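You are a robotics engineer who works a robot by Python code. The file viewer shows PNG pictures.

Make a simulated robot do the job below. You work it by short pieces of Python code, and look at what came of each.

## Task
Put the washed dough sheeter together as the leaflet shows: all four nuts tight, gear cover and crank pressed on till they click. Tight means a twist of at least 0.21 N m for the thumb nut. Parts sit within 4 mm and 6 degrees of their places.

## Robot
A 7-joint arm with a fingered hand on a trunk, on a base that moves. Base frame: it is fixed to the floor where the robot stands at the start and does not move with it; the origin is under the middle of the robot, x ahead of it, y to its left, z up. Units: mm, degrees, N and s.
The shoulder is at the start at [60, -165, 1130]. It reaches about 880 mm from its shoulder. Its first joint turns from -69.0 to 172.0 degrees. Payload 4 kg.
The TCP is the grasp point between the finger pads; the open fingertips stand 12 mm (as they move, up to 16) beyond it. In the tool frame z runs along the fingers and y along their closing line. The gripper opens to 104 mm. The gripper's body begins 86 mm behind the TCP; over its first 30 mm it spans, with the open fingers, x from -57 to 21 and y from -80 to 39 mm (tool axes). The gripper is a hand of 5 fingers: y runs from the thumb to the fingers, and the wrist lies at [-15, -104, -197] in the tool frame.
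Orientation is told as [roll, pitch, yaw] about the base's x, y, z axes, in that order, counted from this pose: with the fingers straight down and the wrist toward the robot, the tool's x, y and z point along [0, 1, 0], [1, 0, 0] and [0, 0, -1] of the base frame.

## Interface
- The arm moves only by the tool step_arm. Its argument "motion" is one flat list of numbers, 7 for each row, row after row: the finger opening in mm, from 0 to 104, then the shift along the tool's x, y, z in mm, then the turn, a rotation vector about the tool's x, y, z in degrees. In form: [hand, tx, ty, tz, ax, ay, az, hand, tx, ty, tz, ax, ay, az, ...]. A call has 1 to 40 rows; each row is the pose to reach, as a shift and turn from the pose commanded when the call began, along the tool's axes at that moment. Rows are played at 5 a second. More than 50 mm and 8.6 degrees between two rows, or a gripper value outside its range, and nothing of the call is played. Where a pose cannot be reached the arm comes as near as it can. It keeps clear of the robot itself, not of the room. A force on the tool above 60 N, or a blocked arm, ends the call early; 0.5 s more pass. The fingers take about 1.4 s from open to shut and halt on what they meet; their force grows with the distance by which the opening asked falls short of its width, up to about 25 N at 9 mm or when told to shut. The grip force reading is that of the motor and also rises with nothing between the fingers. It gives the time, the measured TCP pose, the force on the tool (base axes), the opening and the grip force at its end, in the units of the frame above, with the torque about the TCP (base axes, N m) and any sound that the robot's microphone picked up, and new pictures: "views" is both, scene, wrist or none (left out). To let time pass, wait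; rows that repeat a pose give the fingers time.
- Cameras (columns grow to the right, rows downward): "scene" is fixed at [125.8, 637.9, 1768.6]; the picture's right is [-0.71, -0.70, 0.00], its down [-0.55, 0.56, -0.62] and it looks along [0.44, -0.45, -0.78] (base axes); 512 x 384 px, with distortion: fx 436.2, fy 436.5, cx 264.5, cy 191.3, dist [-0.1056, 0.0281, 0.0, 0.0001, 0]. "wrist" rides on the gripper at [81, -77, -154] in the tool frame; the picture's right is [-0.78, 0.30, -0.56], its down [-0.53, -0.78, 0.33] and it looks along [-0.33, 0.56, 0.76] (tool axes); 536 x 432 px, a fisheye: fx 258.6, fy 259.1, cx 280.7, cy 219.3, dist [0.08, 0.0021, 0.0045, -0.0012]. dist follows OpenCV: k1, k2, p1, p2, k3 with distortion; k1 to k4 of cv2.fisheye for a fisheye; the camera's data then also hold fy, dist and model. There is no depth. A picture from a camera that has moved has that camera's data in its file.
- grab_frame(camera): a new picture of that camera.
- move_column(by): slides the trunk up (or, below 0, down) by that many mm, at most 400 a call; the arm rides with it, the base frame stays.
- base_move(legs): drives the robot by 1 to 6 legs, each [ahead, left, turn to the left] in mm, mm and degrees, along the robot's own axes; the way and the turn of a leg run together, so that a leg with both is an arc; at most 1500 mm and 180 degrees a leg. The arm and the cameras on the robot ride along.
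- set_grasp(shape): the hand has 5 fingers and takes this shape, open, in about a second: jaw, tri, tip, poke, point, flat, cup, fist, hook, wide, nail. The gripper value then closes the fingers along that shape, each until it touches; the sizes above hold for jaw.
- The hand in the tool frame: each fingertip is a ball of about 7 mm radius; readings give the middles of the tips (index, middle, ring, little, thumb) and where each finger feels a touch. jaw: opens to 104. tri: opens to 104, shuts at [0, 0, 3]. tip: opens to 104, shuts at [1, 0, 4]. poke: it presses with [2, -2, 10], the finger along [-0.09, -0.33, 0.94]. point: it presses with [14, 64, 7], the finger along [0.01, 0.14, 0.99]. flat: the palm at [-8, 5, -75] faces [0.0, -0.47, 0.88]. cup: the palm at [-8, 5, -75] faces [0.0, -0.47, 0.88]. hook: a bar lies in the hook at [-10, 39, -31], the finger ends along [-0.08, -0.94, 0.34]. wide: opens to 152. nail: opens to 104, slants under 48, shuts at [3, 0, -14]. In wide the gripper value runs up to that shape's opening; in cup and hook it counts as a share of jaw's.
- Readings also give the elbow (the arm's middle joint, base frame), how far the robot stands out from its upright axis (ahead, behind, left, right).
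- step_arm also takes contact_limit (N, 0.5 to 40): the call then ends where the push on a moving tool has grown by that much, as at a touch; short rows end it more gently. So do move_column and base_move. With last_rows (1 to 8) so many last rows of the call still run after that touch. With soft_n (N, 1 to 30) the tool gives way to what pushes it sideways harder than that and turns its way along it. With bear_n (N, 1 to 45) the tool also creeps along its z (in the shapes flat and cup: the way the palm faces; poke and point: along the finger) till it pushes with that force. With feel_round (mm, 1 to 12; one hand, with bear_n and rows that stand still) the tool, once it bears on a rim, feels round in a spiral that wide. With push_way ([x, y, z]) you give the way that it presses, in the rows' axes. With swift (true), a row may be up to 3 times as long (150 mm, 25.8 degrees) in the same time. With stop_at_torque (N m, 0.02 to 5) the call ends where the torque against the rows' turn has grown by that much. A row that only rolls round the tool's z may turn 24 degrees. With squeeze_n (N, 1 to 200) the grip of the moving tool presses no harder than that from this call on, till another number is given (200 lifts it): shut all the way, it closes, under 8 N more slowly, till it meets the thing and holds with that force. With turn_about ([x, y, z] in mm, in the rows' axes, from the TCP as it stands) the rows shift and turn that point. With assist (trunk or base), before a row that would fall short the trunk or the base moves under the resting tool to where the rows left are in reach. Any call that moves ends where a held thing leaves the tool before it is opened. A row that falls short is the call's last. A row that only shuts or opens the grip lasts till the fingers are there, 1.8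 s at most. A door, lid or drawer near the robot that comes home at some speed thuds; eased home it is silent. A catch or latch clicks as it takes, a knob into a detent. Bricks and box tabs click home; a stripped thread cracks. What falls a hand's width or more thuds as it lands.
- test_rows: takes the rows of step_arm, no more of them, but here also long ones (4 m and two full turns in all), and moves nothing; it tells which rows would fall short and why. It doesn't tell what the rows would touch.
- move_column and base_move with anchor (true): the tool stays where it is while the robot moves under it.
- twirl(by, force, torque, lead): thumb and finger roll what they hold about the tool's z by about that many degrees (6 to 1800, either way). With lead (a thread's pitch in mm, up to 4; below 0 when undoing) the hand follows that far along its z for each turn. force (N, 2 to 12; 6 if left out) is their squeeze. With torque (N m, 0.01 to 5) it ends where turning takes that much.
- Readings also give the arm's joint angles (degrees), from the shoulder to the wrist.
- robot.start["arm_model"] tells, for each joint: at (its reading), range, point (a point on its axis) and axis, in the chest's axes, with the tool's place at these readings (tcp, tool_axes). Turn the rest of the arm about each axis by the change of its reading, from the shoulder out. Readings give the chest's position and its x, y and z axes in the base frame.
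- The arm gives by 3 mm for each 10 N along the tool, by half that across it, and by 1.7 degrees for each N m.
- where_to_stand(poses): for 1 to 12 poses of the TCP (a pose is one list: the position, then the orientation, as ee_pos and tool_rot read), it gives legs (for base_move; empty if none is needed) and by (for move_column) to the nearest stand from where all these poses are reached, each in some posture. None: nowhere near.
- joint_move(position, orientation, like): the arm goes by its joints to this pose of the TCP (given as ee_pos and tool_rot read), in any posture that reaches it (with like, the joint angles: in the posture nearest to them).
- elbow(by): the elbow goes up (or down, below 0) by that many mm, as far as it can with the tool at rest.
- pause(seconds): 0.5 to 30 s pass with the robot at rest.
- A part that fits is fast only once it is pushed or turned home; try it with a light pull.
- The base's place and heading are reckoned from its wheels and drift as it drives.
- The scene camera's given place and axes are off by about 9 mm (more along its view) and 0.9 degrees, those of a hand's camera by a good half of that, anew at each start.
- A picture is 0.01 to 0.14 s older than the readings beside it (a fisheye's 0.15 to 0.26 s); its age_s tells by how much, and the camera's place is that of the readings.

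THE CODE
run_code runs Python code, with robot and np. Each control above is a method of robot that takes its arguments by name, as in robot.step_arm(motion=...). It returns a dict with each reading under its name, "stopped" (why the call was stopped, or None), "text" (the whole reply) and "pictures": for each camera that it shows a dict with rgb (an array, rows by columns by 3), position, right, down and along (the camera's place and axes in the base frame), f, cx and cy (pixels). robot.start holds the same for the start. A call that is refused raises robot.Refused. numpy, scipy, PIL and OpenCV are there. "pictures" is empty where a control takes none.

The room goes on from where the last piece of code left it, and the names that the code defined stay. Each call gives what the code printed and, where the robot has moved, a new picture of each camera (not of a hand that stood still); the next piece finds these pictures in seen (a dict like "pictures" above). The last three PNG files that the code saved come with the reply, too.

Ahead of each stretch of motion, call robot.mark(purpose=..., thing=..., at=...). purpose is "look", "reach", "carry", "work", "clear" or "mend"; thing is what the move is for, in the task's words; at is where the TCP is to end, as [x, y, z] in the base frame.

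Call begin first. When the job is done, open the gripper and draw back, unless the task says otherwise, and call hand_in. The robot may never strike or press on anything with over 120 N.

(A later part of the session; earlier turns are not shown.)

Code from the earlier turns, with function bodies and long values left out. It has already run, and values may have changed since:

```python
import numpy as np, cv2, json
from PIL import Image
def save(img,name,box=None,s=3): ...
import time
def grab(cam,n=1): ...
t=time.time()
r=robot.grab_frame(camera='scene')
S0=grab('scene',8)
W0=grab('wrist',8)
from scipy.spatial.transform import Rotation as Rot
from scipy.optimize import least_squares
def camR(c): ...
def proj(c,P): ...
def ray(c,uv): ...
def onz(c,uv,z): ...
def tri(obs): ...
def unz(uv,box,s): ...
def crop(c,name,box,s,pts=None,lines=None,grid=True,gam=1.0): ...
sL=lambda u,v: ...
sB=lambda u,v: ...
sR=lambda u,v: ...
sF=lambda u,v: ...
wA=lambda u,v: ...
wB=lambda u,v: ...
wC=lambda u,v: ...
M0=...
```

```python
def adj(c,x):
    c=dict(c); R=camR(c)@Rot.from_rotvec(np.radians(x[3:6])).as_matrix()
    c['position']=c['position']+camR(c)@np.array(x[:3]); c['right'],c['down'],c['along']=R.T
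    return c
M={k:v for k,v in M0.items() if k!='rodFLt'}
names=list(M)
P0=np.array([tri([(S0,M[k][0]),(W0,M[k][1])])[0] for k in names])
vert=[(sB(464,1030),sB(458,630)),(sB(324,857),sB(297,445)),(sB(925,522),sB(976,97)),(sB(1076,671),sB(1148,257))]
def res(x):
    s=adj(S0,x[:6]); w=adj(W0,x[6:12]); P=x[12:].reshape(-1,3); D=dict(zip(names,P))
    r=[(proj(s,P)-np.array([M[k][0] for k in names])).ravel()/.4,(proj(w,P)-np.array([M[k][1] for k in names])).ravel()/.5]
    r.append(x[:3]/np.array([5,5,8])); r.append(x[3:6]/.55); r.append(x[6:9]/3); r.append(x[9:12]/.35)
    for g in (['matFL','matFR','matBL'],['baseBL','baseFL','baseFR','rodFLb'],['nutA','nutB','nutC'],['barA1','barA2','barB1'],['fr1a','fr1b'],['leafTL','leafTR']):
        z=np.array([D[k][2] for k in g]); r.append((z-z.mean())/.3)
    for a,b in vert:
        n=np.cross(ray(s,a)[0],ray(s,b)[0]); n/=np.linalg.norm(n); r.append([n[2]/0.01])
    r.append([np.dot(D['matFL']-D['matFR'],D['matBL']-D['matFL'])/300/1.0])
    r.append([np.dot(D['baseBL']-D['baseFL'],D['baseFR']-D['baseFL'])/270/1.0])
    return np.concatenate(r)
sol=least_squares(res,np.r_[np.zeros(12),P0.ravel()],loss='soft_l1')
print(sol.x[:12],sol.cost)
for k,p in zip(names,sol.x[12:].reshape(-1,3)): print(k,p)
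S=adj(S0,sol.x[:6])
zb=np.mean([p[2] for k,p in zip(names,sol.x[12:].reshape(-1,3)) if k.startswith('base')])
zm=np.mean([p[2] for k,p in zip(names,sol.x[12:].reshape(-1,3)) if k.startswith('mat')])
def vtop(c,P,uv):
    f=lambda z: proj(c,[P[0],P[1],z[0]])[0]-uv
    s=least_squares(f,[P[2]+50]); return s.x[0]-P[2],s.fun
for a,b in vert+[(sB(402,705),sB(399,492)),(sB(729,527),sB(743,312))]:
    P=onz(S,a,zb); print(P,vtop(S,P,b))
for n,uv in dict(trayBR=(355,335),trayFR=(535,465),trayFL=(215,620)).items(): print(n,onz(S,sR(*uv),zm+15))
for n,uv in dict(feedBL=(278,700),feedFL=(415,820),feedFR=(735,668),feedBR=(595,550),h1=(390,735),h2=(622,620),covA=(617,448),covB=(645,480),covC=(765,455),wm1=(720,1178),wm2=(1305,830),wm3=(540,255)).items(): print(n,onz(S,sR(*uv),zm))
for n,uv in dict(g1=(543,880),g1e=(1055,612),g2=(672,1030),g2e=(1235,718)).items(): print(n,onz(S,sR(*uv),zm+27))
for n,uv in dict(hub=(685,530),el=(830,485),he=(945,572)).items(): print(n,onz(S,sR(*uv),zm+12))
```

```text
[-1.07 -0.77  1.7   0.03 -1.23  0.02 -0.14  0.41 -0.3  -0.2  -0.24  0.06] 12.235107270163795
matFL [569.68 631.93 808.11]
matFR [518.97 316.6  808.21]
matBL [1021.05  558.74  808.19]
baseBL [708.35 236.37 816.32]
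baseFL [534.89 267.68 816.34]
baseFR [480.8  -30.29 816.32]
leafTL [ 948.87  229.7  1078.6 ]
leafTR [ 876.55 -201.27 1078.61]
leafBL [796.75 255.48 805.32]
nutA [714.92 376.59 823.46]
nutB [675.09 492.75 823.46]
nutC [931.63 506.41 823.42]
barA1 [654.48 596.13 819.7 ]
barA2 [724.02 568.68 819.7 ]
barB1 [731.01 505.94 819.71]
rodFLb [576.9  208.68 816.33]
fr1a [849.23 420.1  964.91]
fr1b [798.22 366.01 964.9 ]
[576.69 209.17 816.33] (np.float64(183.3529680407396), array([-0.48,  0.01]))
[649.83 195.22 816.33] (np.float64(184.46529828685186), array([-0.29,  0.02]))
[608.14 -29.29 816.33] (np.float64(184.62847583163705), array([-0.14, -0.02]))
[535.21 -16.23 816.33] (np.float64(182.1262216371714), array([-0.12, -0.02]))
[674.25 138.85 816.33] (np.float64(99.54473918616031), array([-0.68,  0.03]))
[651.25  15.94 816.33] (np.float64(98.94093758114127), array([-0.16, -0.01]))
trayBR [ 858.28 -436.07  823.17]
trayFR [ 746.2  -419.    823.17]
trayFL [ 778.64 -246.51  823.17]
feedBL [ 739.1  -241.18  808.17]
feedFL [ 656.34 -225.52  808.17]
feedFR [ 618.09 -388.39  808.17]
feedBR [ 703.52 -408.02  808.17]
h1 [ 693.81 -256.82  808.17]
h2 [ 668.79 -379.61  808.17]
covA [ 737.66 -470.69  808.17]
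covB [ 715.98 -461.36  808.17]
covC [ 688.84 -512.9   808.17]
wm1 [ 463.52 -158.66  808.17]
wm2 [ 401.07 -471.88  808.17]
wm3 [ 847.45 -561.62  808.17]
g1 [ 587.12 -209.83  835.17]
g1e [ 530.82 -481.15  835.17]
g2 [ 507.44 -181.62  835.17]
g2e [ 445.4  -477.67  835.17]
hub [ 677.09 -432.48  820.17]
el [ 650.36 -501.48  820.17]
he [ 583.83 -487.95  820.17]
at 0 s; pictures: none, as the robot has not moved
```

```python
R0=np.array([[0,1,0],[1,0,0],[0,0,-1.]]).T
def rpy2R(rpy): return Rot.from_euler('xyz',rpy,degrees=True).as_matrix()@R0
def R2rpy(R): return Rot.from_matrix(R@R0.T).as_euler('xyz',degrees=True)
def Rz(a): return Rot.from_euler('z',a,degrees=True).as_matrix()
def Rx(a): return Rot.from_euler('x',a,degrees=True).as_matrix()
def Ry(a): return Rot.from_euler('y',a,degrees=True).as_matrix()
AM=robot.start['arm_model']; AMp=np.array(AM['point']); AMa=np.array(AM['axis']); AMa/=np.linalg.norm(AMa,axis=1)[:,None]; AMr=np.array(AM['range']); AMq=np.array(AM['at'])
def fk(q,full=False):
    R=np.eye(3); t=np.zeros(3); pts=[];axs=[]
    for i in range(7):
        pts.append(R@AMp[i]+t); axs.append(R@AMa[i])
        Ri=Rot.from_rotvec(AMa[i]*np.radians(q[i]-AMq[i])).as_matrix()
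        t=R@(AMp[i]-Ri@AMp[i])+t; R=R@Ri
    p=R@np.array(AM['tcp'])+t; Rt=R@np.array(AM['tool_axes']).T
    return (p,Rt,np.array(pts),np.array(axs)) if full else (p,Rt)
def ik(p,R,q0,it=60,mar=4):
    q=np.array(q0,float)
    for i in range(it):
        pp,RR,pts,axs=fk(q,True)
        e=np.r_[p-pp,200*Rot.from_matrix(R@RR.T).as_rotvec()]
        if np.linalg.norm(e)<.5: break
        J=np.vstack([np.cross(axs,pp-pts).T,200*axs.T])
        free=np.ones(7,bool)
        for k in range(3):
            Jf=J*free; dq=np.degrees(Jf.T@np.linalg.solve(Jf@Jf.T+100*np.eye(6),e))
            bad=((q<=AMr[:,0]+mar+1e-6)&(dq<0))|((q>=AMr[:,1]-mar-1e-6)&(dq>0))
            if not (bad&free).any(): break
            free&=~bad
        dq*=min(1,15/max(1e-9,np.abs(dq).max()))
        q=np.clip(q+dq,AMr[:,0]+mar,AMr[:,1]-mar)
    return q,np.linalg.norm(e)
def inchest(p,R,stand):
    x,y,h,z=stand; Q=Rz(h); return Q.T@(np.array(p)-[x,y,z]),Q.T@R
SEEDS=[AMq,[60,40,-60,80,-30,60,-30],[40,60,-30,70,0,30,0],[90,60,-90,80,0,40,0],[30,30,0,80,-90,60,0]]
def reach(p,R,stand):
    pc,Rc=inchest(p,R,stand); best=None
    for s in SEEDS:
        q,e=ik(pc,Rc,s)
        if best is None or e<best[1]: best=(q,e)
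        if e<1: break
    return best
for st in [(0,0,0,1130),(120,60,-10,1130),(120,0,-10,1130)]:
    for p,y in [((820,-340,825),-10),((575,92,835),-10),((575,92,1050),-10)]:
        print(st,p,*reach(p,rpy2R([0,0,y]),st))
print(robot.where_to_stand(poses=[[820,-340,825,0,0,-10],[820,-340,950,0,0,-10],[575,92,835,0,0,-10],[575,92,1050,0,0,-10]])['text'])
crop(S0,'a.png',(360,190,512,330),7)
crop(W0,'b.png',(0,0,536,432),2)
```

```text
(0, 0, 0, 1130) (820, -340, 825) [ 79.61  12.33 -82.98   6.    91.93 -40.55  -9.58] 19.586000770043757
(0, 0, 0, 1130) (575, 92, 835) [  99.35    5.68 -118.81   89.67 -119.76   67.84  -73.45] 0.00734484149731039
(0, 0, 0, 1130) (575, 92, 1050) [ 112.34   10.86  -98.2    88.56 -104.92   84.97  -91.8 ] 0.005089766099344315
(120, 60, -10, 1130) (820, -340, 825) [  87.61   33.93 -109.72   48.86  -90.48   37.51 -158.72] 0.20852004690540277
(120, 60, -10, 1130) (575, 92, 835) [ 104.44    3.57 -120.85  113.74 -125.06   72.6   -58.02] 0.13527474365589018
(120, 60, -10, 1130) (575, 92, 1050) [ 115.86   13.13  -92.99  112.58 -102.05   89.1   -80.18] 0.008925286759577974
(120, 0, -10, 1130) (820, -340, 825) [  89.77   32.06 -112.41   57.28  -99.81   38.58 -143.35] 0.11883596225555675
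(120, 0, -10, 1130) (575, 92, 835) [ 104.81   -6.72 -119.42  106.03 -119.78   72.71  -56.84] 0.01820539654336504
(120, 0, -10, 1130) (575, 92, 1050) [ 116.99    2.82  -93.11  104.91 -100.5    89.12  -77.57] 0.0010328099469784802
legs: [[150.0, -75.0, 0.0]]
by: 0.0
at 0 s; pictures: scene, wrist, a.png, b.png
```

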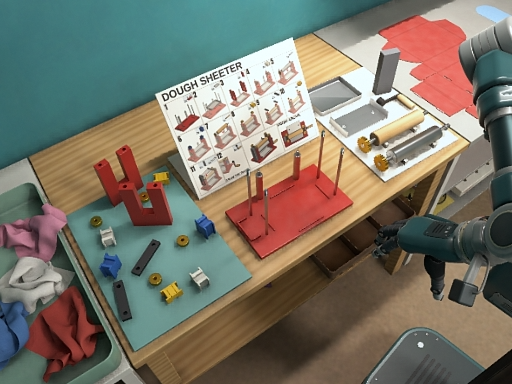

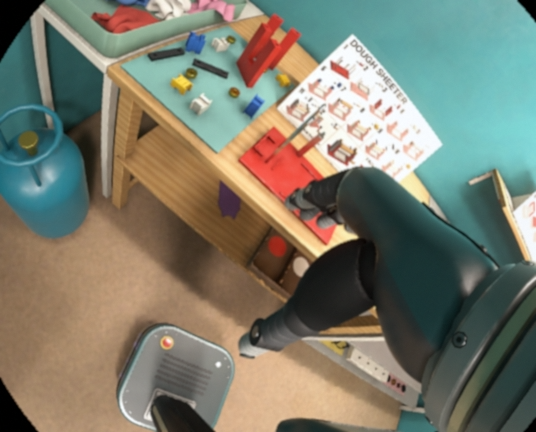

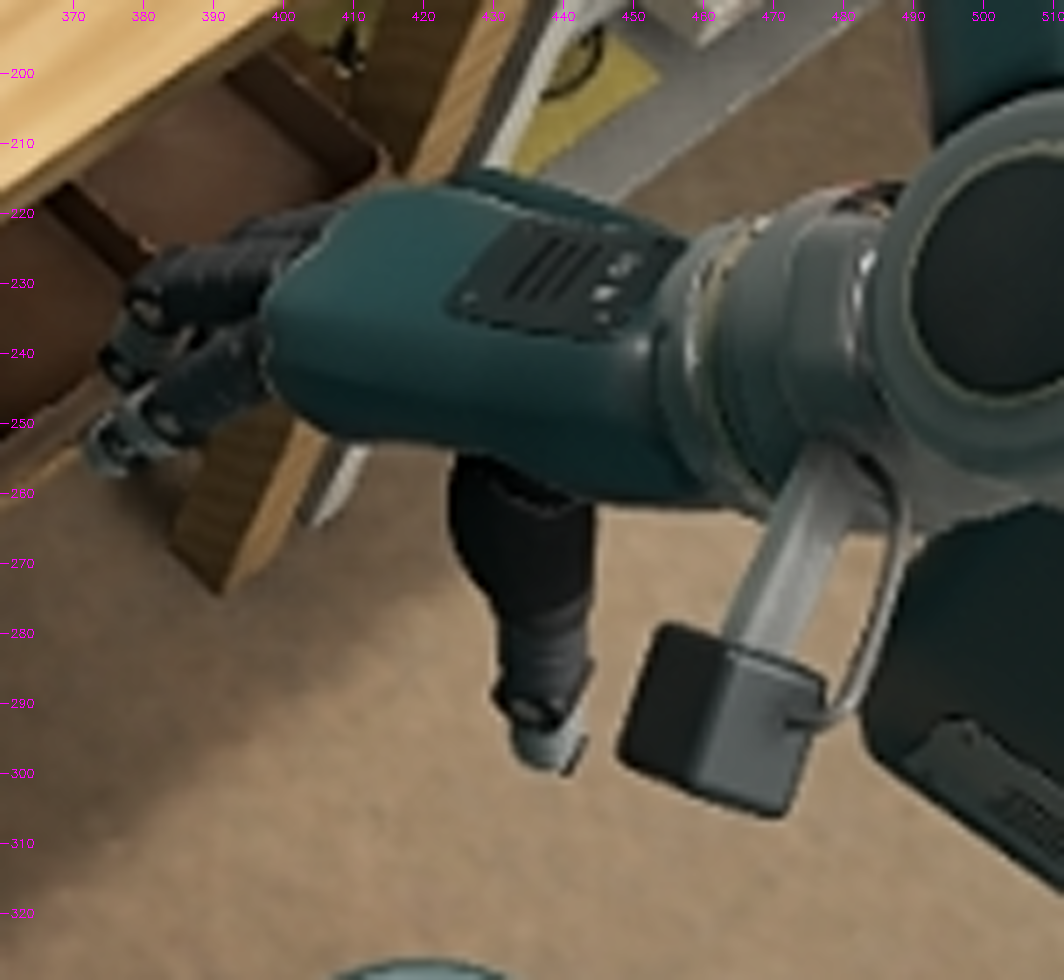

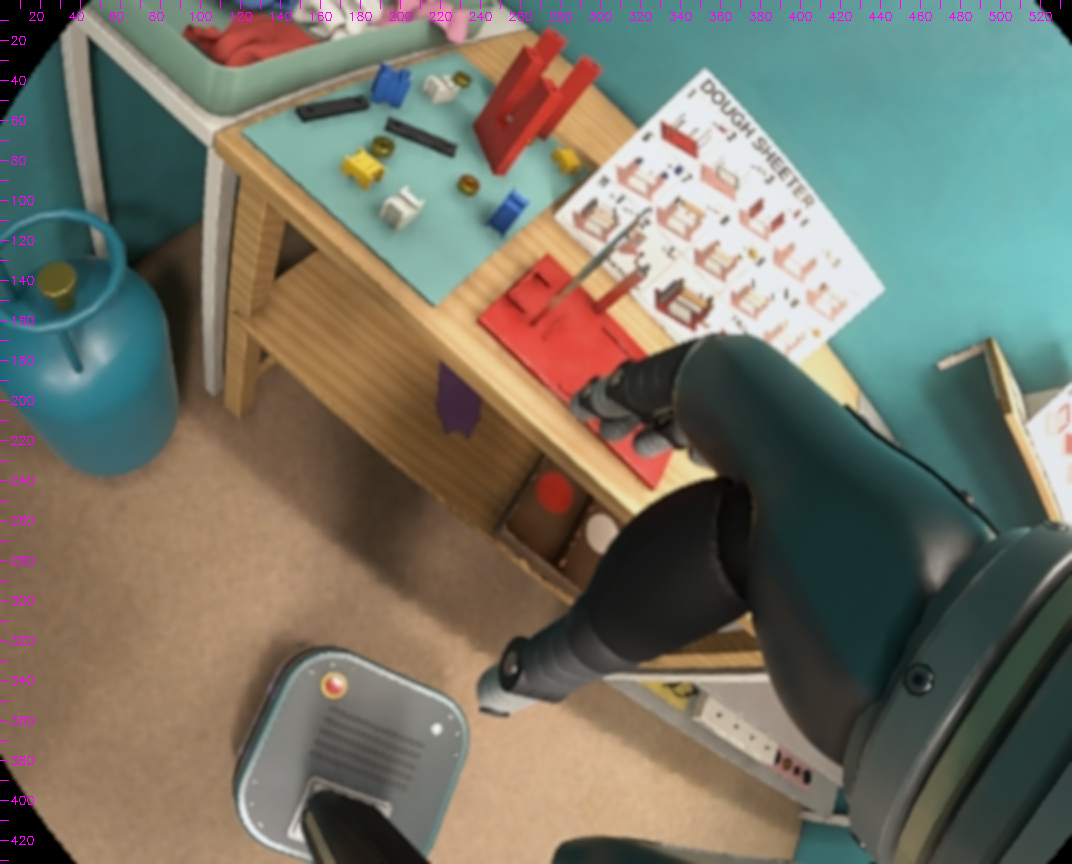

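```python
from scipy.spatial.transform import Slerp
class St: pass
G=St(); G.last=robot.start; G.grip=104.; G.views={}; G.log=[]
def meas(r=None):
    r=r or G.last; return np.array(r['ee_pos'],float),rpy2R(r['tool_rot'])
G.p,G.R=meas()
def show(r):
    keys=['time_s','ee_pos','tool_rot','ft_force','torque','finger_gap','grip_force','joint angles']
    skip=set(keys)|{'text','pictures','stopped','shape','fingertips','elbow','trunk travel left (down, up)','robot x, y, heading','stands out','chest position','chest axes'}
    print(' | '.join(f'{k}:{r[k]}' for k in keys if k in r), '| STOP:' if r.get('stopped') else '', r.get('stopped') or '', {k:v for k,v in r.items() if k not in skip} or '')
def upd(r,sync=False,quiet=False):
    G.last=r
    if sync or r.get('stopped'): G.p,G.R=meas(r)
    G.log.append((r,G.p.copy(),G.R.copy()))
    if not quiet: show(r)
    return r
def rows_from(poses):
    out=[]
    for p,R,g in poses:
        out+= [float(g)]+list(map(float,G.R.T@(p-G.p)))+list(map(float,np.degrees(Rot.from_matrix(G.R.T@R).as_rotvec())))
    return out
def path(wps,step=40,ang=7.5,blend=30,ease=True):
    # wps: list of (p,R,grip); polyline with rounded corners, sampled in rows
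    P=[G.p]+[np.array(w[0],float) for w in wps]; Rs=[G.R]
    for w in wps: Rs.append(Rs[-1] if w[1] is None else w[1])
    gs=[G.grip]
    for w in wps: gs.append(gs[-1] if len(w)<3 or w[2] is None else w[2])
    st=[ (w[3] if len(w)>3 else step) for w in wps]
    L=[max(np.linalg.norm(P[i+1]-P[i])/st[i],np.degrees(Rot.from_matrix(Rs[i].T@Rs[i+1]).magnitude())/ang,1e-3) for i in range(len(wps))]
    T=np.r_[0,np.cumsum(L)]; P=np.array(P); sl=Slerp(T,Rot.from_matrix(np.array(Rs)))
    pos=lambda t: np.array([np.interp(t,T,P[:,k]) for k in range(3)])
    def posb(t):
        for i in range(1,len(T)-1):
            v0=(P[i]-P[i-1])/L[i-1]; v1=(P[i+1]-P[i])/L[i]
            h=min(L[i-1]/2,L[i]/2,blend/max(np.linalg.norm(v0),np.linalg.norm(v1),1e-6))
            if h>0 and abs(t-T[i])<h:
                s=(t-T[i]+h)/(2*h); return (1-s)**2*(P[i]-v0*h)+2*s*(1-s)*P[i]+s*s*(P[i]+v1*h)
        return pos(t)
    if ease and T[-1]>2:
        n=int(np.ceil(T[-1]+1.0)); w=np.ones(n); w[0]=.55; w[-1]=.45
    else:
        n=max(1,int(np.ceil(T[-1]-1e-6))); w=np.ones(n)
    ts=np.minimum(np.cumsum(w)/w.sum()*T[-1],T[-1])
    return [(posb(t),sl(t).as_matrix(),np.interp(t,T,gs)) for t in ts]
def play(poses,quiet=False,**kw):
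    while poses:
        ch,poses=poses[:40],poses[40:]
        r=robot.step_arm(motion=rows_from(ch),**kw)
        G.p,G.R,G.grip=ch[-1][0].copy(),ch[-1][1].copy(),ch[-1][2]
        upd(r,sync=any(k in kw for k in('bear_n','soft_n','assist')),quiet=quiet)
        if r.get('stopped'): break
    return r
def go(wps,step=40,ang=7.5,blend=30,ease=True,**kw): return play(path(wps,step,ang,blend,ease),**kw)
def test(wps,**kw):
    ps=path(wps,**kw)
    if len(ps)>40: ps=[ps[i] for i in np.linspace(0,len(ps)-1,40).astype(int)]
    print(robot.test_rows(motion=rows_from(ps))['text'])
def snap(name,n=6,scene=2):
    c=grab('wrist',n); c['r']=G.last; c['cmd']=(G.p.copy(),G.R.copy()); c['stand']=G.stand; G.views[name]=c
    if scene: c['S']=grab('scene',scene)
    return c
G.stand=0
W0['r']=robot.start; W0['cmd']=meas(robot.start); W0['stand']=0; W0['S']=S0; G.views['w0']=W0
robot.mark(purpose='reach',thing='drip tray',at=[374,190,1116])
r=robot.base_move(legs=[[125,5,-10]]); upd(r,sync=True); print(r['text']); G.stand=1
c=snap('w1')
test([((560,70,1115),rpy2R([0,0,-10]),104)])
```

```text
time_s:2.0 | ee_pos:[374.4, 181.7, 1116.4] | tool_rot:[0.0, 0.2, -10.0] | ft_force:[-0.1, -0.5, 0.2] | torque:[0.02, -0.03, -0.02] | finger_gap:103.7 | grip_force:0.1 | joint angles:[134.2, -16.9, -72.6, 107.1, -78.6, 102.3, -53.8]   
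time_s: 2.0
ee_pos: [374.4, 181.7, 1116.4]
tool_rot: [0.0, 0.2, -10.0]
ft_force: [-0.1, -0.5, 0.2]
torque: [0.02, -0.03, -0.02]
finger_gap: 103.7
grip_force: 0.1
shape: jaw
fingertips: [[5.1, 57.7, 3.1], [-11.1, 58.7, 3.7], [-27.5, 58.3, 0.0], [-43.3, 56.9, -19.1], [0.0, -58.7, 2.3]]
joint angles: [134.2, -16.9, -72.6, 107.1, -78.6, 102.3, -53.8]
elbow: [398.8, -104.3, 1357.4]
trunk travel left (down, up): [-625.0, 285.0]
robot x, y, heading: [122.9, -6.9, -10.0]
stands out: [368.0, 240.0, 267.0, 240.0]
chest position: [126.6, -6.2, 1130.4]
chest axes: [[0.9844, -0.1757, -0.0013], [0.1757, 0.9844, -0.0002], [0.0013, 0.0, 1.0]]
every row is in reach
fingertips at the last pose, as now bent (base frame): [[618.0, 66.0, 1112.0], [616.0, 49.0, 1111.0], [613.0, 33.0, 1115.0], [608.0, 18.0, 1134.0], [501.0, 81.0, 1113.0]]
at 2 s; pictures: scene, wrist
```

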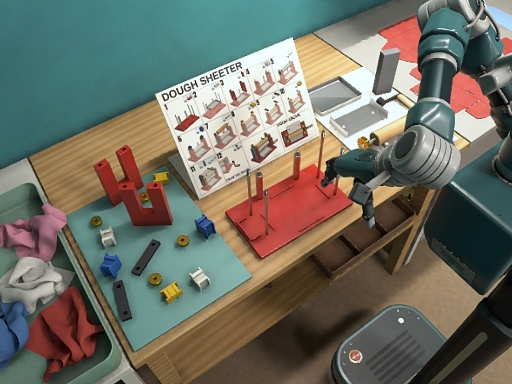

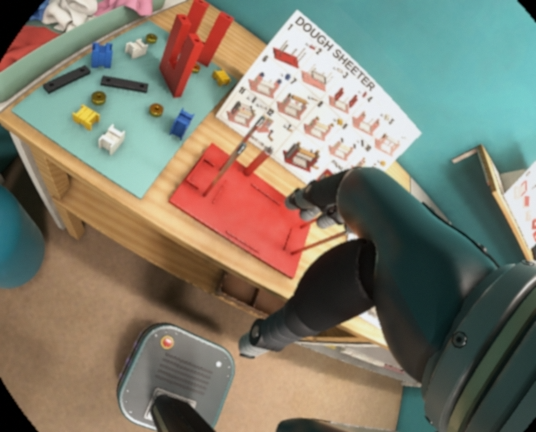

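```python
robot.mark(purpose='reach',thing='drip tray',at=[690,-190,1050])
RD=rpy2R([0,0,-10])
go([((510,10,1100),RD,104)]); snap('w2')
go([((690,-190,1065),RD,104)]); snap('w3')
for k in ['w0','w1','w2','w3']:
    c=G.views[k]; p,R=meas(c['r']); print(k,R.T@(c['position']-p), c['cmd'][0], p, np.degrees(Rot.from_matrix(R.T@camR(c)).as_rotvec()), c['r']['chest position'], c['r']['robot x, y, heading'])
crop(G.views['w2'],'a.png',(0,0,536,432),2.5)
crop(G.views['w3'],'b.png',(0,0,536,432),2.5)
```

```text
time_s:4.4 | ee_pos:[509.3, 10.6, 1100.8] | tool_rot:[0.0, 0.2, -10.0] | ft_force:[0.1, -0.5, -1.0] | torque:[0.01, 0.0, 0.0] | finger_gap:103.7 | grip_force:0.1 | joint angles:[133.0, 16.6, -93.5, 121.8, -86.0, 85.4, -75.3]   {"joints allow a turn about the tool's z of": [290.0, -80.0]}
time_s:6.5 | ee_pos:[691.1, -190.2, 1065.8] | tool_rot:[0.0, 0.3, -10.0] | ft_force:[-0.2, 0.2, -0.4] | torque:[0.01, 0.02, 0.02] | finger_gap:103.7 | grip_force:0.0 | joint angles:[119.9, 38.4, -106.2, 101.9, -100.0, 71.2, -114.3]   {"joints allow a turn about the tool's z of": [130.0, -40.0]}
w0 [  83.23  -76.69 -153.63] [ 212.1  229.8 1116.1] [ 212.1  229.8 1116.1] [-38.73  38.52 143.61] [1.2, -1.1, 1129.8] [0.1, -4.1, -0.0]
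w1 [  82.8   -75.76 -153.84] [ 374.4  181.7 1116.4] [ 374.4  181.7 1116.4] [-38.73  38.27 143.66] [126.6, -6.2, 1130.4] [122.9, -6.9, -10.0]
w2 [  81.55  -77.06 -152.73] [ 510.   10. 1100.] [ 509.3   10.6 1100.8] [-38.47  38.62 143.64] [128.0, -8.5, 1130.1] [123.0, -6.9, -10.0]
w3 [  82.11  -79.35 -152.99] [ 690. -190. 1065.] [ 691.1 -190.2 1065.8] [-38.56  38.52 143.61] [128.1, -9.2, 1130.4] [123.1, -6.9, -10.0]
at 6 s; pictures: scene, wrist, a.png, b.png
```

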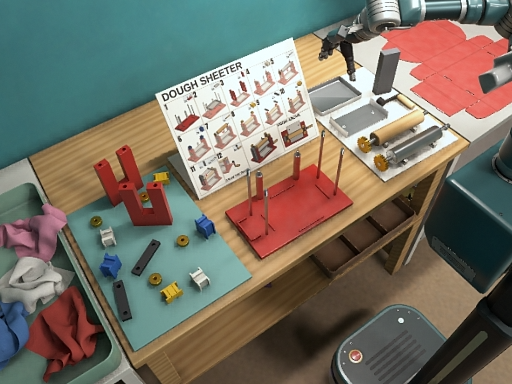

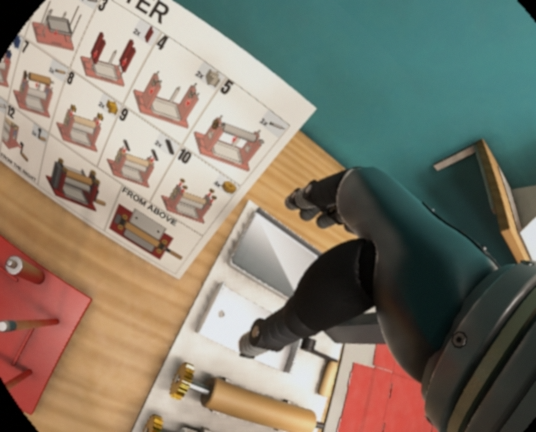

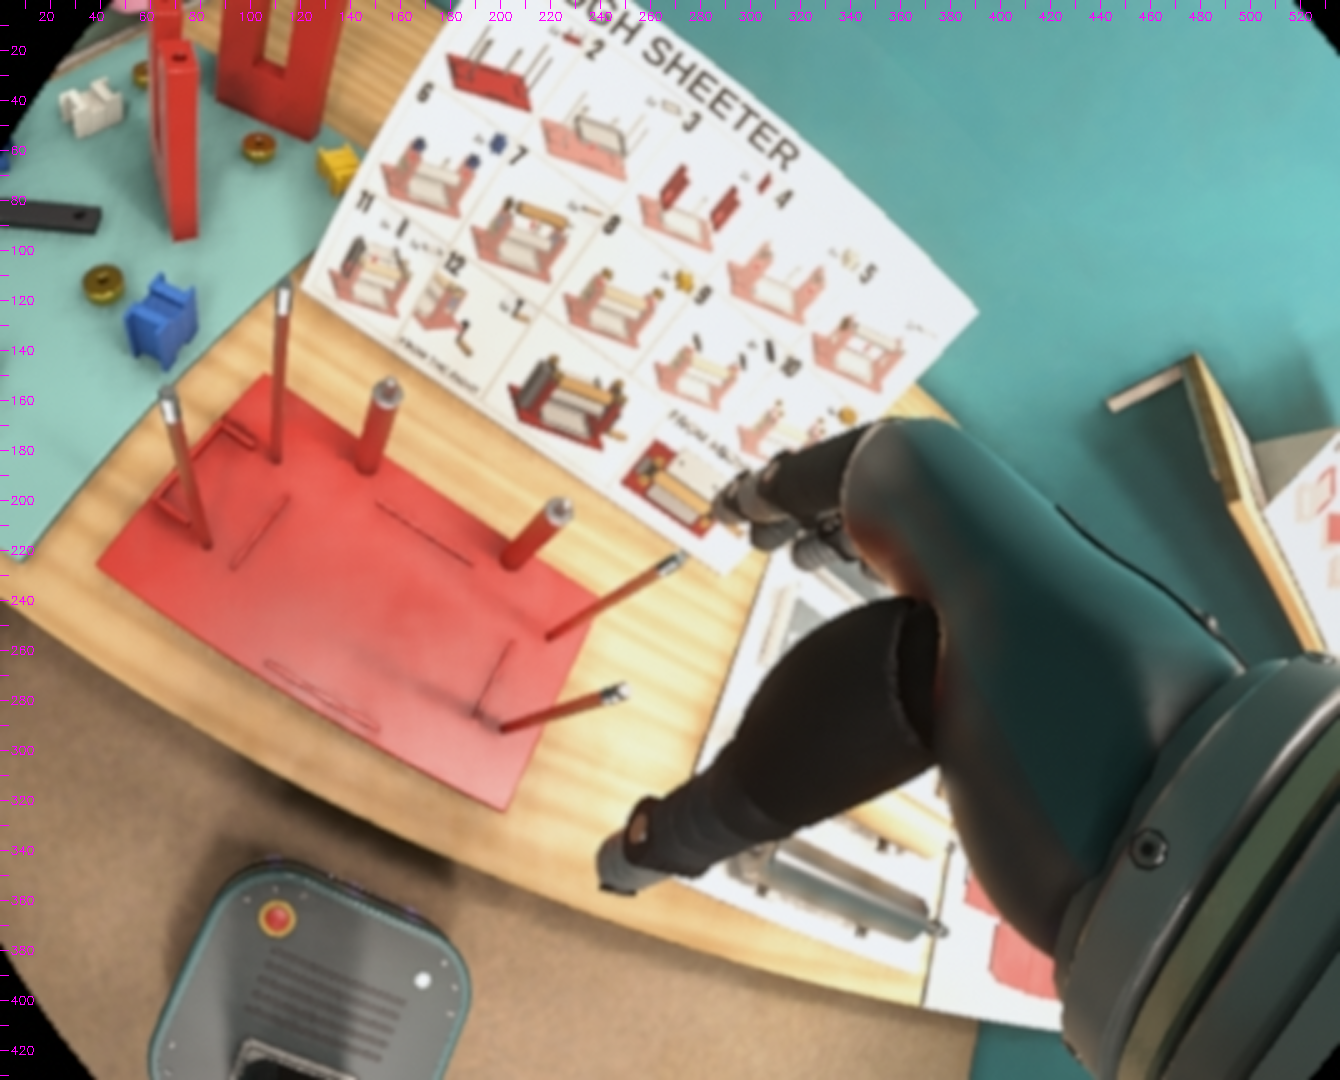

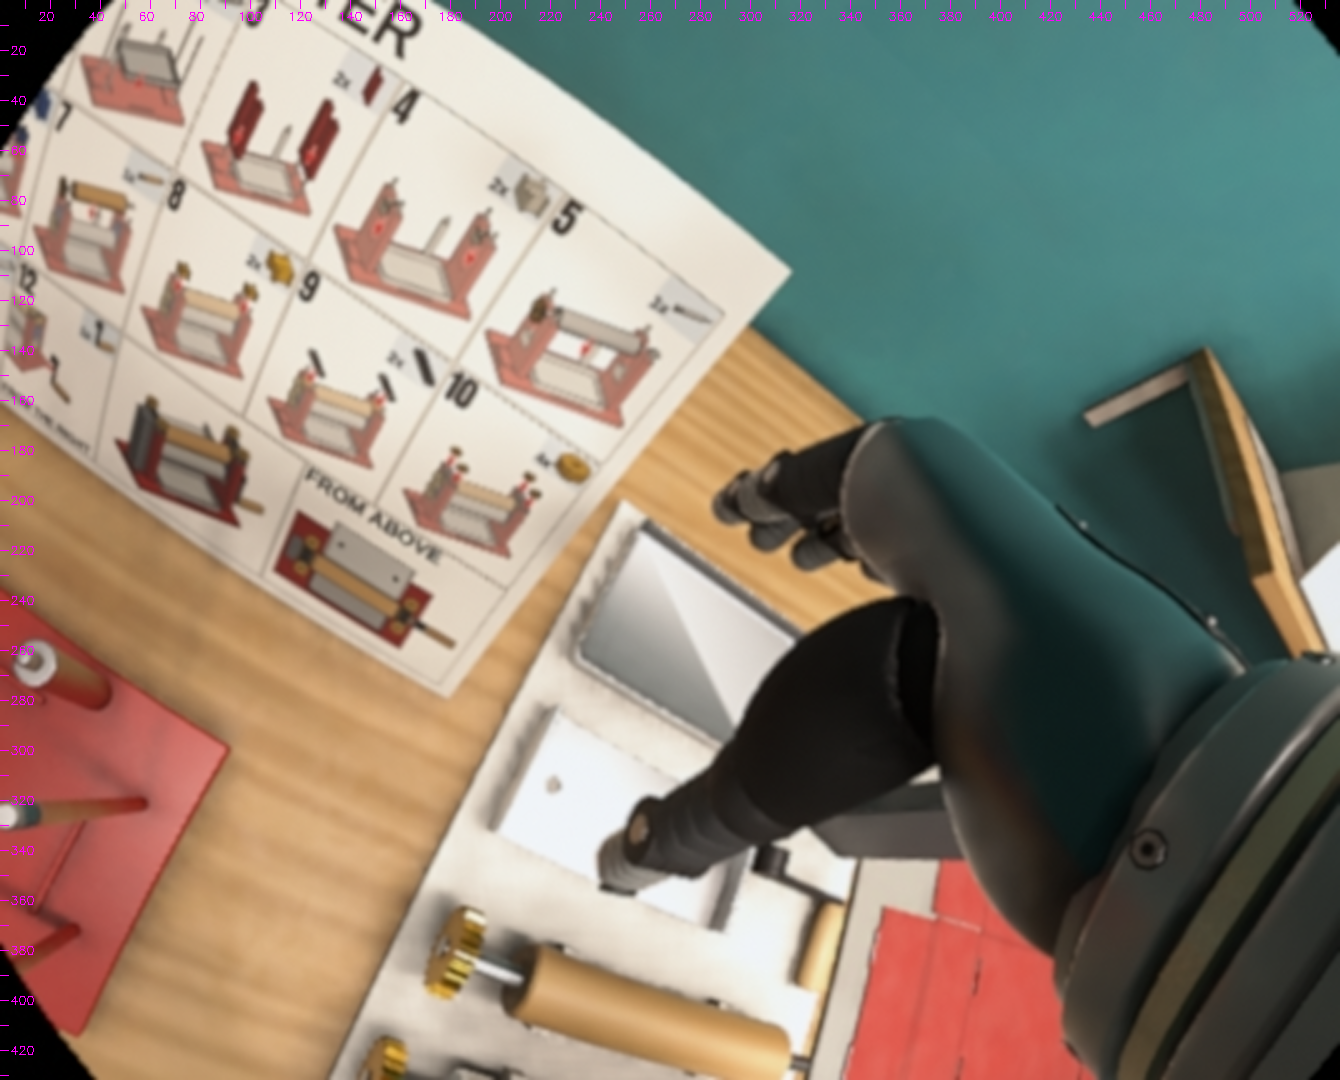

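```python
CT0=np.array([81,-77,-154.]); 
CR0=Rot.from_matrix(np.array([meas(G.views[k]['r'])[1].T@camR(G.views[k]) for k in G.views])).mean().as_matrix()
print(CR0.T)
def toolpose(c):
    # best estimate of the tool pose in the robot's reckoned frame
    p,R=meas(c['r']); Rc=camR(c)@CR0.T
    Rm=Rot.from_matrix(np.array([R,Rc])).mean().as_matrix()
    pc=c['position']-Rm@CT0
    return (p+pc)/2,Rm
CAL=dict(he=np.zeros(6),sc=sol.x[:6].copy(),st={0:np.zeros(3),1:np.zeros(3)},v={})
PIV=np.array([600,100,0.])
def standT(s):
    Q=Rz(s[2]); return Q,PIV+np.array([s[0],s[1],0])-Q@PIV
def mkcam(c,pos,R):
    d={k:c[k] for k in('rgb','f','fy','cx','cy','dist','model')}; d['position']=pos; d['right'],d['down'],d['along']=R.T; d['R']=R; return d
_camR=camR
def camR(c): return c['R'] if 'R' in c else _camR(c)
def wtool(k,cal=None):
    cal=cal or CAL; c=G.views[k]
    if 'tp' not in c: c['tp']=toolpose(c)
    p,R=c['tp']; Q,t=standT(cal['st'][c['stand']]); p=Q@p+t; R=Q@R
    v=cal['v'].get(k)
    if v is not None: p=p+v[:3]; R=Rot.from_rotvec(np.radians(v[3:])).as_matrix()@R
    return p,R
def wcam(k,cal=None):
    cal=cal or CAL; p,R=wtool(k,cal); he=cal['he']
    return mkcam(G.views[k],p+R@(CT0+he[:3]),R@CR0@Rot.from_rotvec(np.radians(he[3:])).as_matrix())
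RS0=_camR(S0)
def scam(k=None,cal=None):
    cal=cal or CAL; x=cal['sc']; c=S0 if k is None else G.views[k]['S']
    return mkcam(c,S0['position']+RS0@x[:3],RS0@Rot.from_rotvec(np.radians(x[3:6])).as_matrix())
def cam(k,cal=None):
    if k=='S': return scam(None,cal)
    if k.startswith('S:'): return scam(k[2:],cal)
    return wcam(k,cal)
z25=lambda u,v: unz((u,v),(0,0),2.5)
OBS={}
def ob(view,**kw):
    for n,uv in kw.items(): OBS.setdefault(n,{})[view]=np.array(uv,float)
for k,(a,b) in M.items(): ob('S',**{k:a}); ob('w0',**{k:b})
ob('S',leafBR=sF(1222,738),baseBR=sB(885,393),rodBLb=sB(324,857),rodBRb=sB(925,522),rodFRb=sB(1076,671),rodFLt=sB(458,628),rodBLt=sB(297,443),rodBRt=sB(976,95),rodFRt=sB(1148,255),postLt=sB(399,492),postRt=sB(743,312),nutD=sL(504,366),h1=sR(390,735),trayFL=sR(215,620))
ob('w2',leafTR=z25(980,312),leafBR=z25(724,577),leafBL=z25(300,290),baseBL=z25(266,373),baseFL=z25(97,566),baseFR=z25(505,810),rodFLb=z25(207,546),rodFLt=z25(168,392),rodBLb=z25(277,461),rodBLt=z25(285,284),rodBRb=z25(549,637),rodBRt=z25(680,558),rodFRb=z25(503,730),rodFRt=z25(622,690),postLt=z25(388,393),postRt=z25(559,512),matFR=z25(20,562),nutA=z25(103,281),nutD=z25(259,144),fr1b=z25(180,57))
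ob('w3',leafTR=z25(793,271),leafBR=z25(448,699),baseBR=z25(230,747),baseFR=z25(80,1036),rodBRb=z25(141,804),rodFRb=z25(72,931),postRt=z25(35,662),h1=z25(553,785),trayFL=z25(576,657))
names=list(OBS)
def unpack(x):
    cal=dict(he=x[:6],sc=x[6:12],st={0:x[12:15],1:np.zeros(3)},v={k:x[15+6*i:21+6*i] for i,k in enumerate(['w0','w2','w3'])})
    return cal,dict(zip(names,x[33:].reshape(-1,3)))
def res(x):
    cal,D=unpack(x); cs={k:cam(k,cal) for k in['S','w0','w2','w3']}; r=[]
    for k,c in cs.items():
        ns=[n for n in names if k in OBS[n]]; r.append((proj(c,[D[n] for n in ns])-np.array([OBS[n][k] for n in ns])).ravel()/.5)
    r+=[x[:3]/3,x[3:6]/.35,x[6:9]/8,x[9:12]/.6,x[12:14]/4,x[14:15]/.4]
    for v in cal['v'].values(): r+=[v[:3]/.6,v[3:]/.07]
    for g in (['matFL','matFR','matBL'],['baseBL','baseFL','baseFR','baseBR','rodFLb','rodFRb','rodBLb','rodBRb'],['nutA','nutB','nutC','nutD'],['barA1','barA2','barB1'],['fr1a','fr1b'],['leafTL','leafTR'],['leafBL','leafBR'],['rodFLt','rodFRt','rodBLt','rodBRt']):
        z=np.array([D[k][2] for k in g]); r.append((z-z.mean())/.3)
    for n in('FL','FR','BL','BR'): r.append((D['rod'+n+'b']-D['rod'+n+'t'])[:2]/.3)
    return np.concatenate(r)
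x0=np.r_[np.zeros(6),CAL['sc'],np.zeros(21),np.concatenate([tri([(cam(k),uv) for k,uv in OBS[n].items()])[0] for n in names])]
s=least_squares(res,x0,loss='soft_l1'); CAL,D=unpack(s.x); print(s.cost,CAL)
for n in names: print(n,D[n],{k:np.round(proj(cam(k),D[n])[0]-uv,1).tolist() for k,uv in OBS[n].items()})
```

```text
[[-0.78  0.3  -0.56]
 [-0.53 -0.78  0.33]
 [-0.33  0.56  0.76]]
18.782585162396316 {'he': array([ 0.07, -0.34, -1.19, -0.22, -0.14,  0.07]), 'sc': array([-0.78,  3.69, 19.43,  0.17, -0.82,  0.22]), 'st': {0: array([ 0.04, -0.51, -0.2 ]), 1: array([0., 0., 0.])}, 'v': {'w0': array([ 0.  , -0.01,  0.15,  0.01, -0.  , -0.01]), 'w2': array([-0.1 ,  0.05,  0.09,  0.  ,  0.02,  0.  ]), 'w3': array([ 0.09, -0.03, -0.2 , -0.  , -0.01,  0.  ])}}
matFL [558.01 620.03 824.08] {'S': [0.3, -0.0], 'w0': [-0.1, -0.5]}
matFR [508.67 314.34 824.12] {'S': [0.2, -0.3], 'w0': [-0.5, 0.2], 'w2': [0.0, -0.2]}
matBL [993.55 544.89 824.15] {'S': [-0.4, 0.6], 'w0': [1.3, 0.9]}
baseBL [692.09 235.33 831.11] {'S': [0.0, -0.3], 'w0': [0.1, 0.3], 'w2': [-0.2, -0.1]}
baseFL [524.6  266.42 831.1 ] {'S': [-0.1, 0.1], 'w0': [0.8, 0.1], 'w2': [-0.2, -0.0]}
baseFR [471.07 -22.86 831.02] {'S': [-0.3, -0.3], 'w0': [0.7, 0.0], 'w2': [0.2, 0.2], 'w3': [-0.4, 0.1]}
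leafTL [ 922.51  229.35 1086.71] {'S': [0.1, -0.1], 'w0': [-0.1, -0.1]}
leafTR [ 851.9  -188.34 1086.73] {'S': [0.1, -0.2], 'w0': [-0.5, -0.1], 'w2': [0.1, -0.1], 'w3': [-0.0, 0.1]}
leafBL [776.98 253.83 821.37] {'S': [-0.1, -0.2], 'w0': [0.0, 0.1], 'w2': [-0.1, -0.0]}
nutA [696.83 372.36 840.51] {'S': [-0.1, 0.2], 'w0': [0.1, -0.1], 'w2': [0.0, 0.1]}
nutB [658.8  484.63 840.5 ] {'S': [0.1, 0.2], 'w0': [0.2, -0.2]}
nutC [906.15 496.2  840.48] {'S': [0.2, 0.1], 'w0': [0.2, -0.5]}
barA1 [640.21 584.61 835.76] {'S': [0.0, -0.0], 'w0': [-0.0, -0.0]}
barA2 [707.36 557.54 835.76] {'S': [0.0, -0.2], 'w0': [-0.2, -0.0]}
barB1 [713.81 496.99 835.77] {'S': [-0.1, -0.1], 'w0': [-0.1, 0.1]}
rodFLb [563.77 209.92 831.17] {'S': [0.1, -0.0], 'w0': [-0.5, 0.1], 'w2': [0.3, -0.0]}
fr1a [827.18 413.67 976.7 ] {'S': [0.1, -0.2], 'w0': [-0.2, -0.0]}
fr1b [778.34 361.7  976.7 ] {'S': [-0.1, -0.3], 'w0': [-0.1, -0.2], 'w2': [-0.1, 0.3]}
leafBR [ 704.95 -162.89  821.38] {'S': [0.1, 0.1], 'w2': [0.0, 0.1], 'w3': [0.0, -0.1]}
baseBR [637.18 -54.58 831.11] {'S': [0.2, -0.1], 'w3': [-0.1, -0.1]}
rodBLb [634.7  196.21 831.14] {'S': [-0.0, -0.0], 'w2': [-0.2, 0.2]}
rodBRb [593.54 -21.29 831.16] {'S': [-0.2, -0.0], 'w2': [-0.2, 0.1], 'w3': [0.3, 0.1]}
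rodFRb [521.57  -6.89 831.2 ] {'S': [-0.1, 0.5], 'w2': [-0.3, -0.3], 'w3': [0.2, -0.2]}
rodFLt [ 563.76  209.88 1008.78] {'S': [-0.0, 0.0], 'w2': [-0.1, -0.1]}
rodBLt [ 634.66  196.23 1008.79] {'S': [-0.0, 0.4], 'w2': [0.2, -0.2]}
rodBRt [ 593.52  -21.33 1008.82] {'S': [-0.1, 0.4], 'w2': [0.0, -0.1]}
rodFRt [ 521.65   -6.81 1008.8 ] {'S': [0.1, 0.3], 'w2': [0.2, 0.2]}
postLt [657.93 140.31 927.92] {'S': [-0.2, -0.3], 'w2': [-0.1, 0.2]}
postRt [636.4   21.69 925.59] {'S': [-0.3, -0.0], 'w2': [0.0, -0.1], 'w3': [0.0, 0.2]}
nutD [881.51 358.93 840.53] {'S': [-0.2, 0.1], 'w2': [0.1, 0.2]}
h1 [ 672.5  -239.93  827.3 ] {'S': [0.1, -0.0], 'w3': [-0.0, -0.0]}
trayFL [ 751.93 -228.54  844.13] {'S': [0.4, 0.1], 'w3': [-0.0, -0.2]}
at 6 s; pictures: none, as the robot has not moved
```

```python
def rect(c,o,ex,ey,w,h,s,sharp=0):
    u,v=np.meshgrid(np.arange(int(w*s))/s,np.arange(int(h*s))/s)
    P=o+u.reshape(-1,1)*ex+v.reshape(-1,1)*ey; q=proj(c,P).astype(np.float32).reshape(u.shape+(2,))
    img=c['rgb']
    if sharp: img=sharpen(img,sharp)
    return cv2.remap(img,q[...,0],q[...,1],cv2.INTER_CUBIC)
def sharpen(img,sig=1.0,it=12):
    f=(img/255.).astype(np.float32)+.02; e=f.copy()
    for i in range(it): e*=cv2.GaussianBlur(f/cv2.GaussianBlur(e,(0,0),sig),(0,0),sig)
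    return np.clip((e-.02)*255,0,255).astype(np.uint8)
ex=D['leafTR']-D['leafTL']; LW=np.linalg.norm(ex); ex/=LW; ey=D['leafBL']-D['leafTL']; LH=np.linalg.norm(ey); ey/=LH; print(LW,LH)
c=snap('w3',16)
Image.fromarray(rect(cam('w3'),D['leafTL']+ex*80+ey*30,ex,ey,345,275,4,1.0)).save('a.png')
Image.fromarray(rect(cam('w2'),D['leafTL']+ey*30,ex,ey,300,275,4,1.0)).save('b.png')
Image.fromarray(rect(cam('w3'),D['leafTL']+ex*150+ey*200,ex,ey,275,105,5,1.0)).save('c.png')
```

```text
423.6165420904379 303.62033399870717
at 6 s; pictures: a.png, b.png, c.png
```

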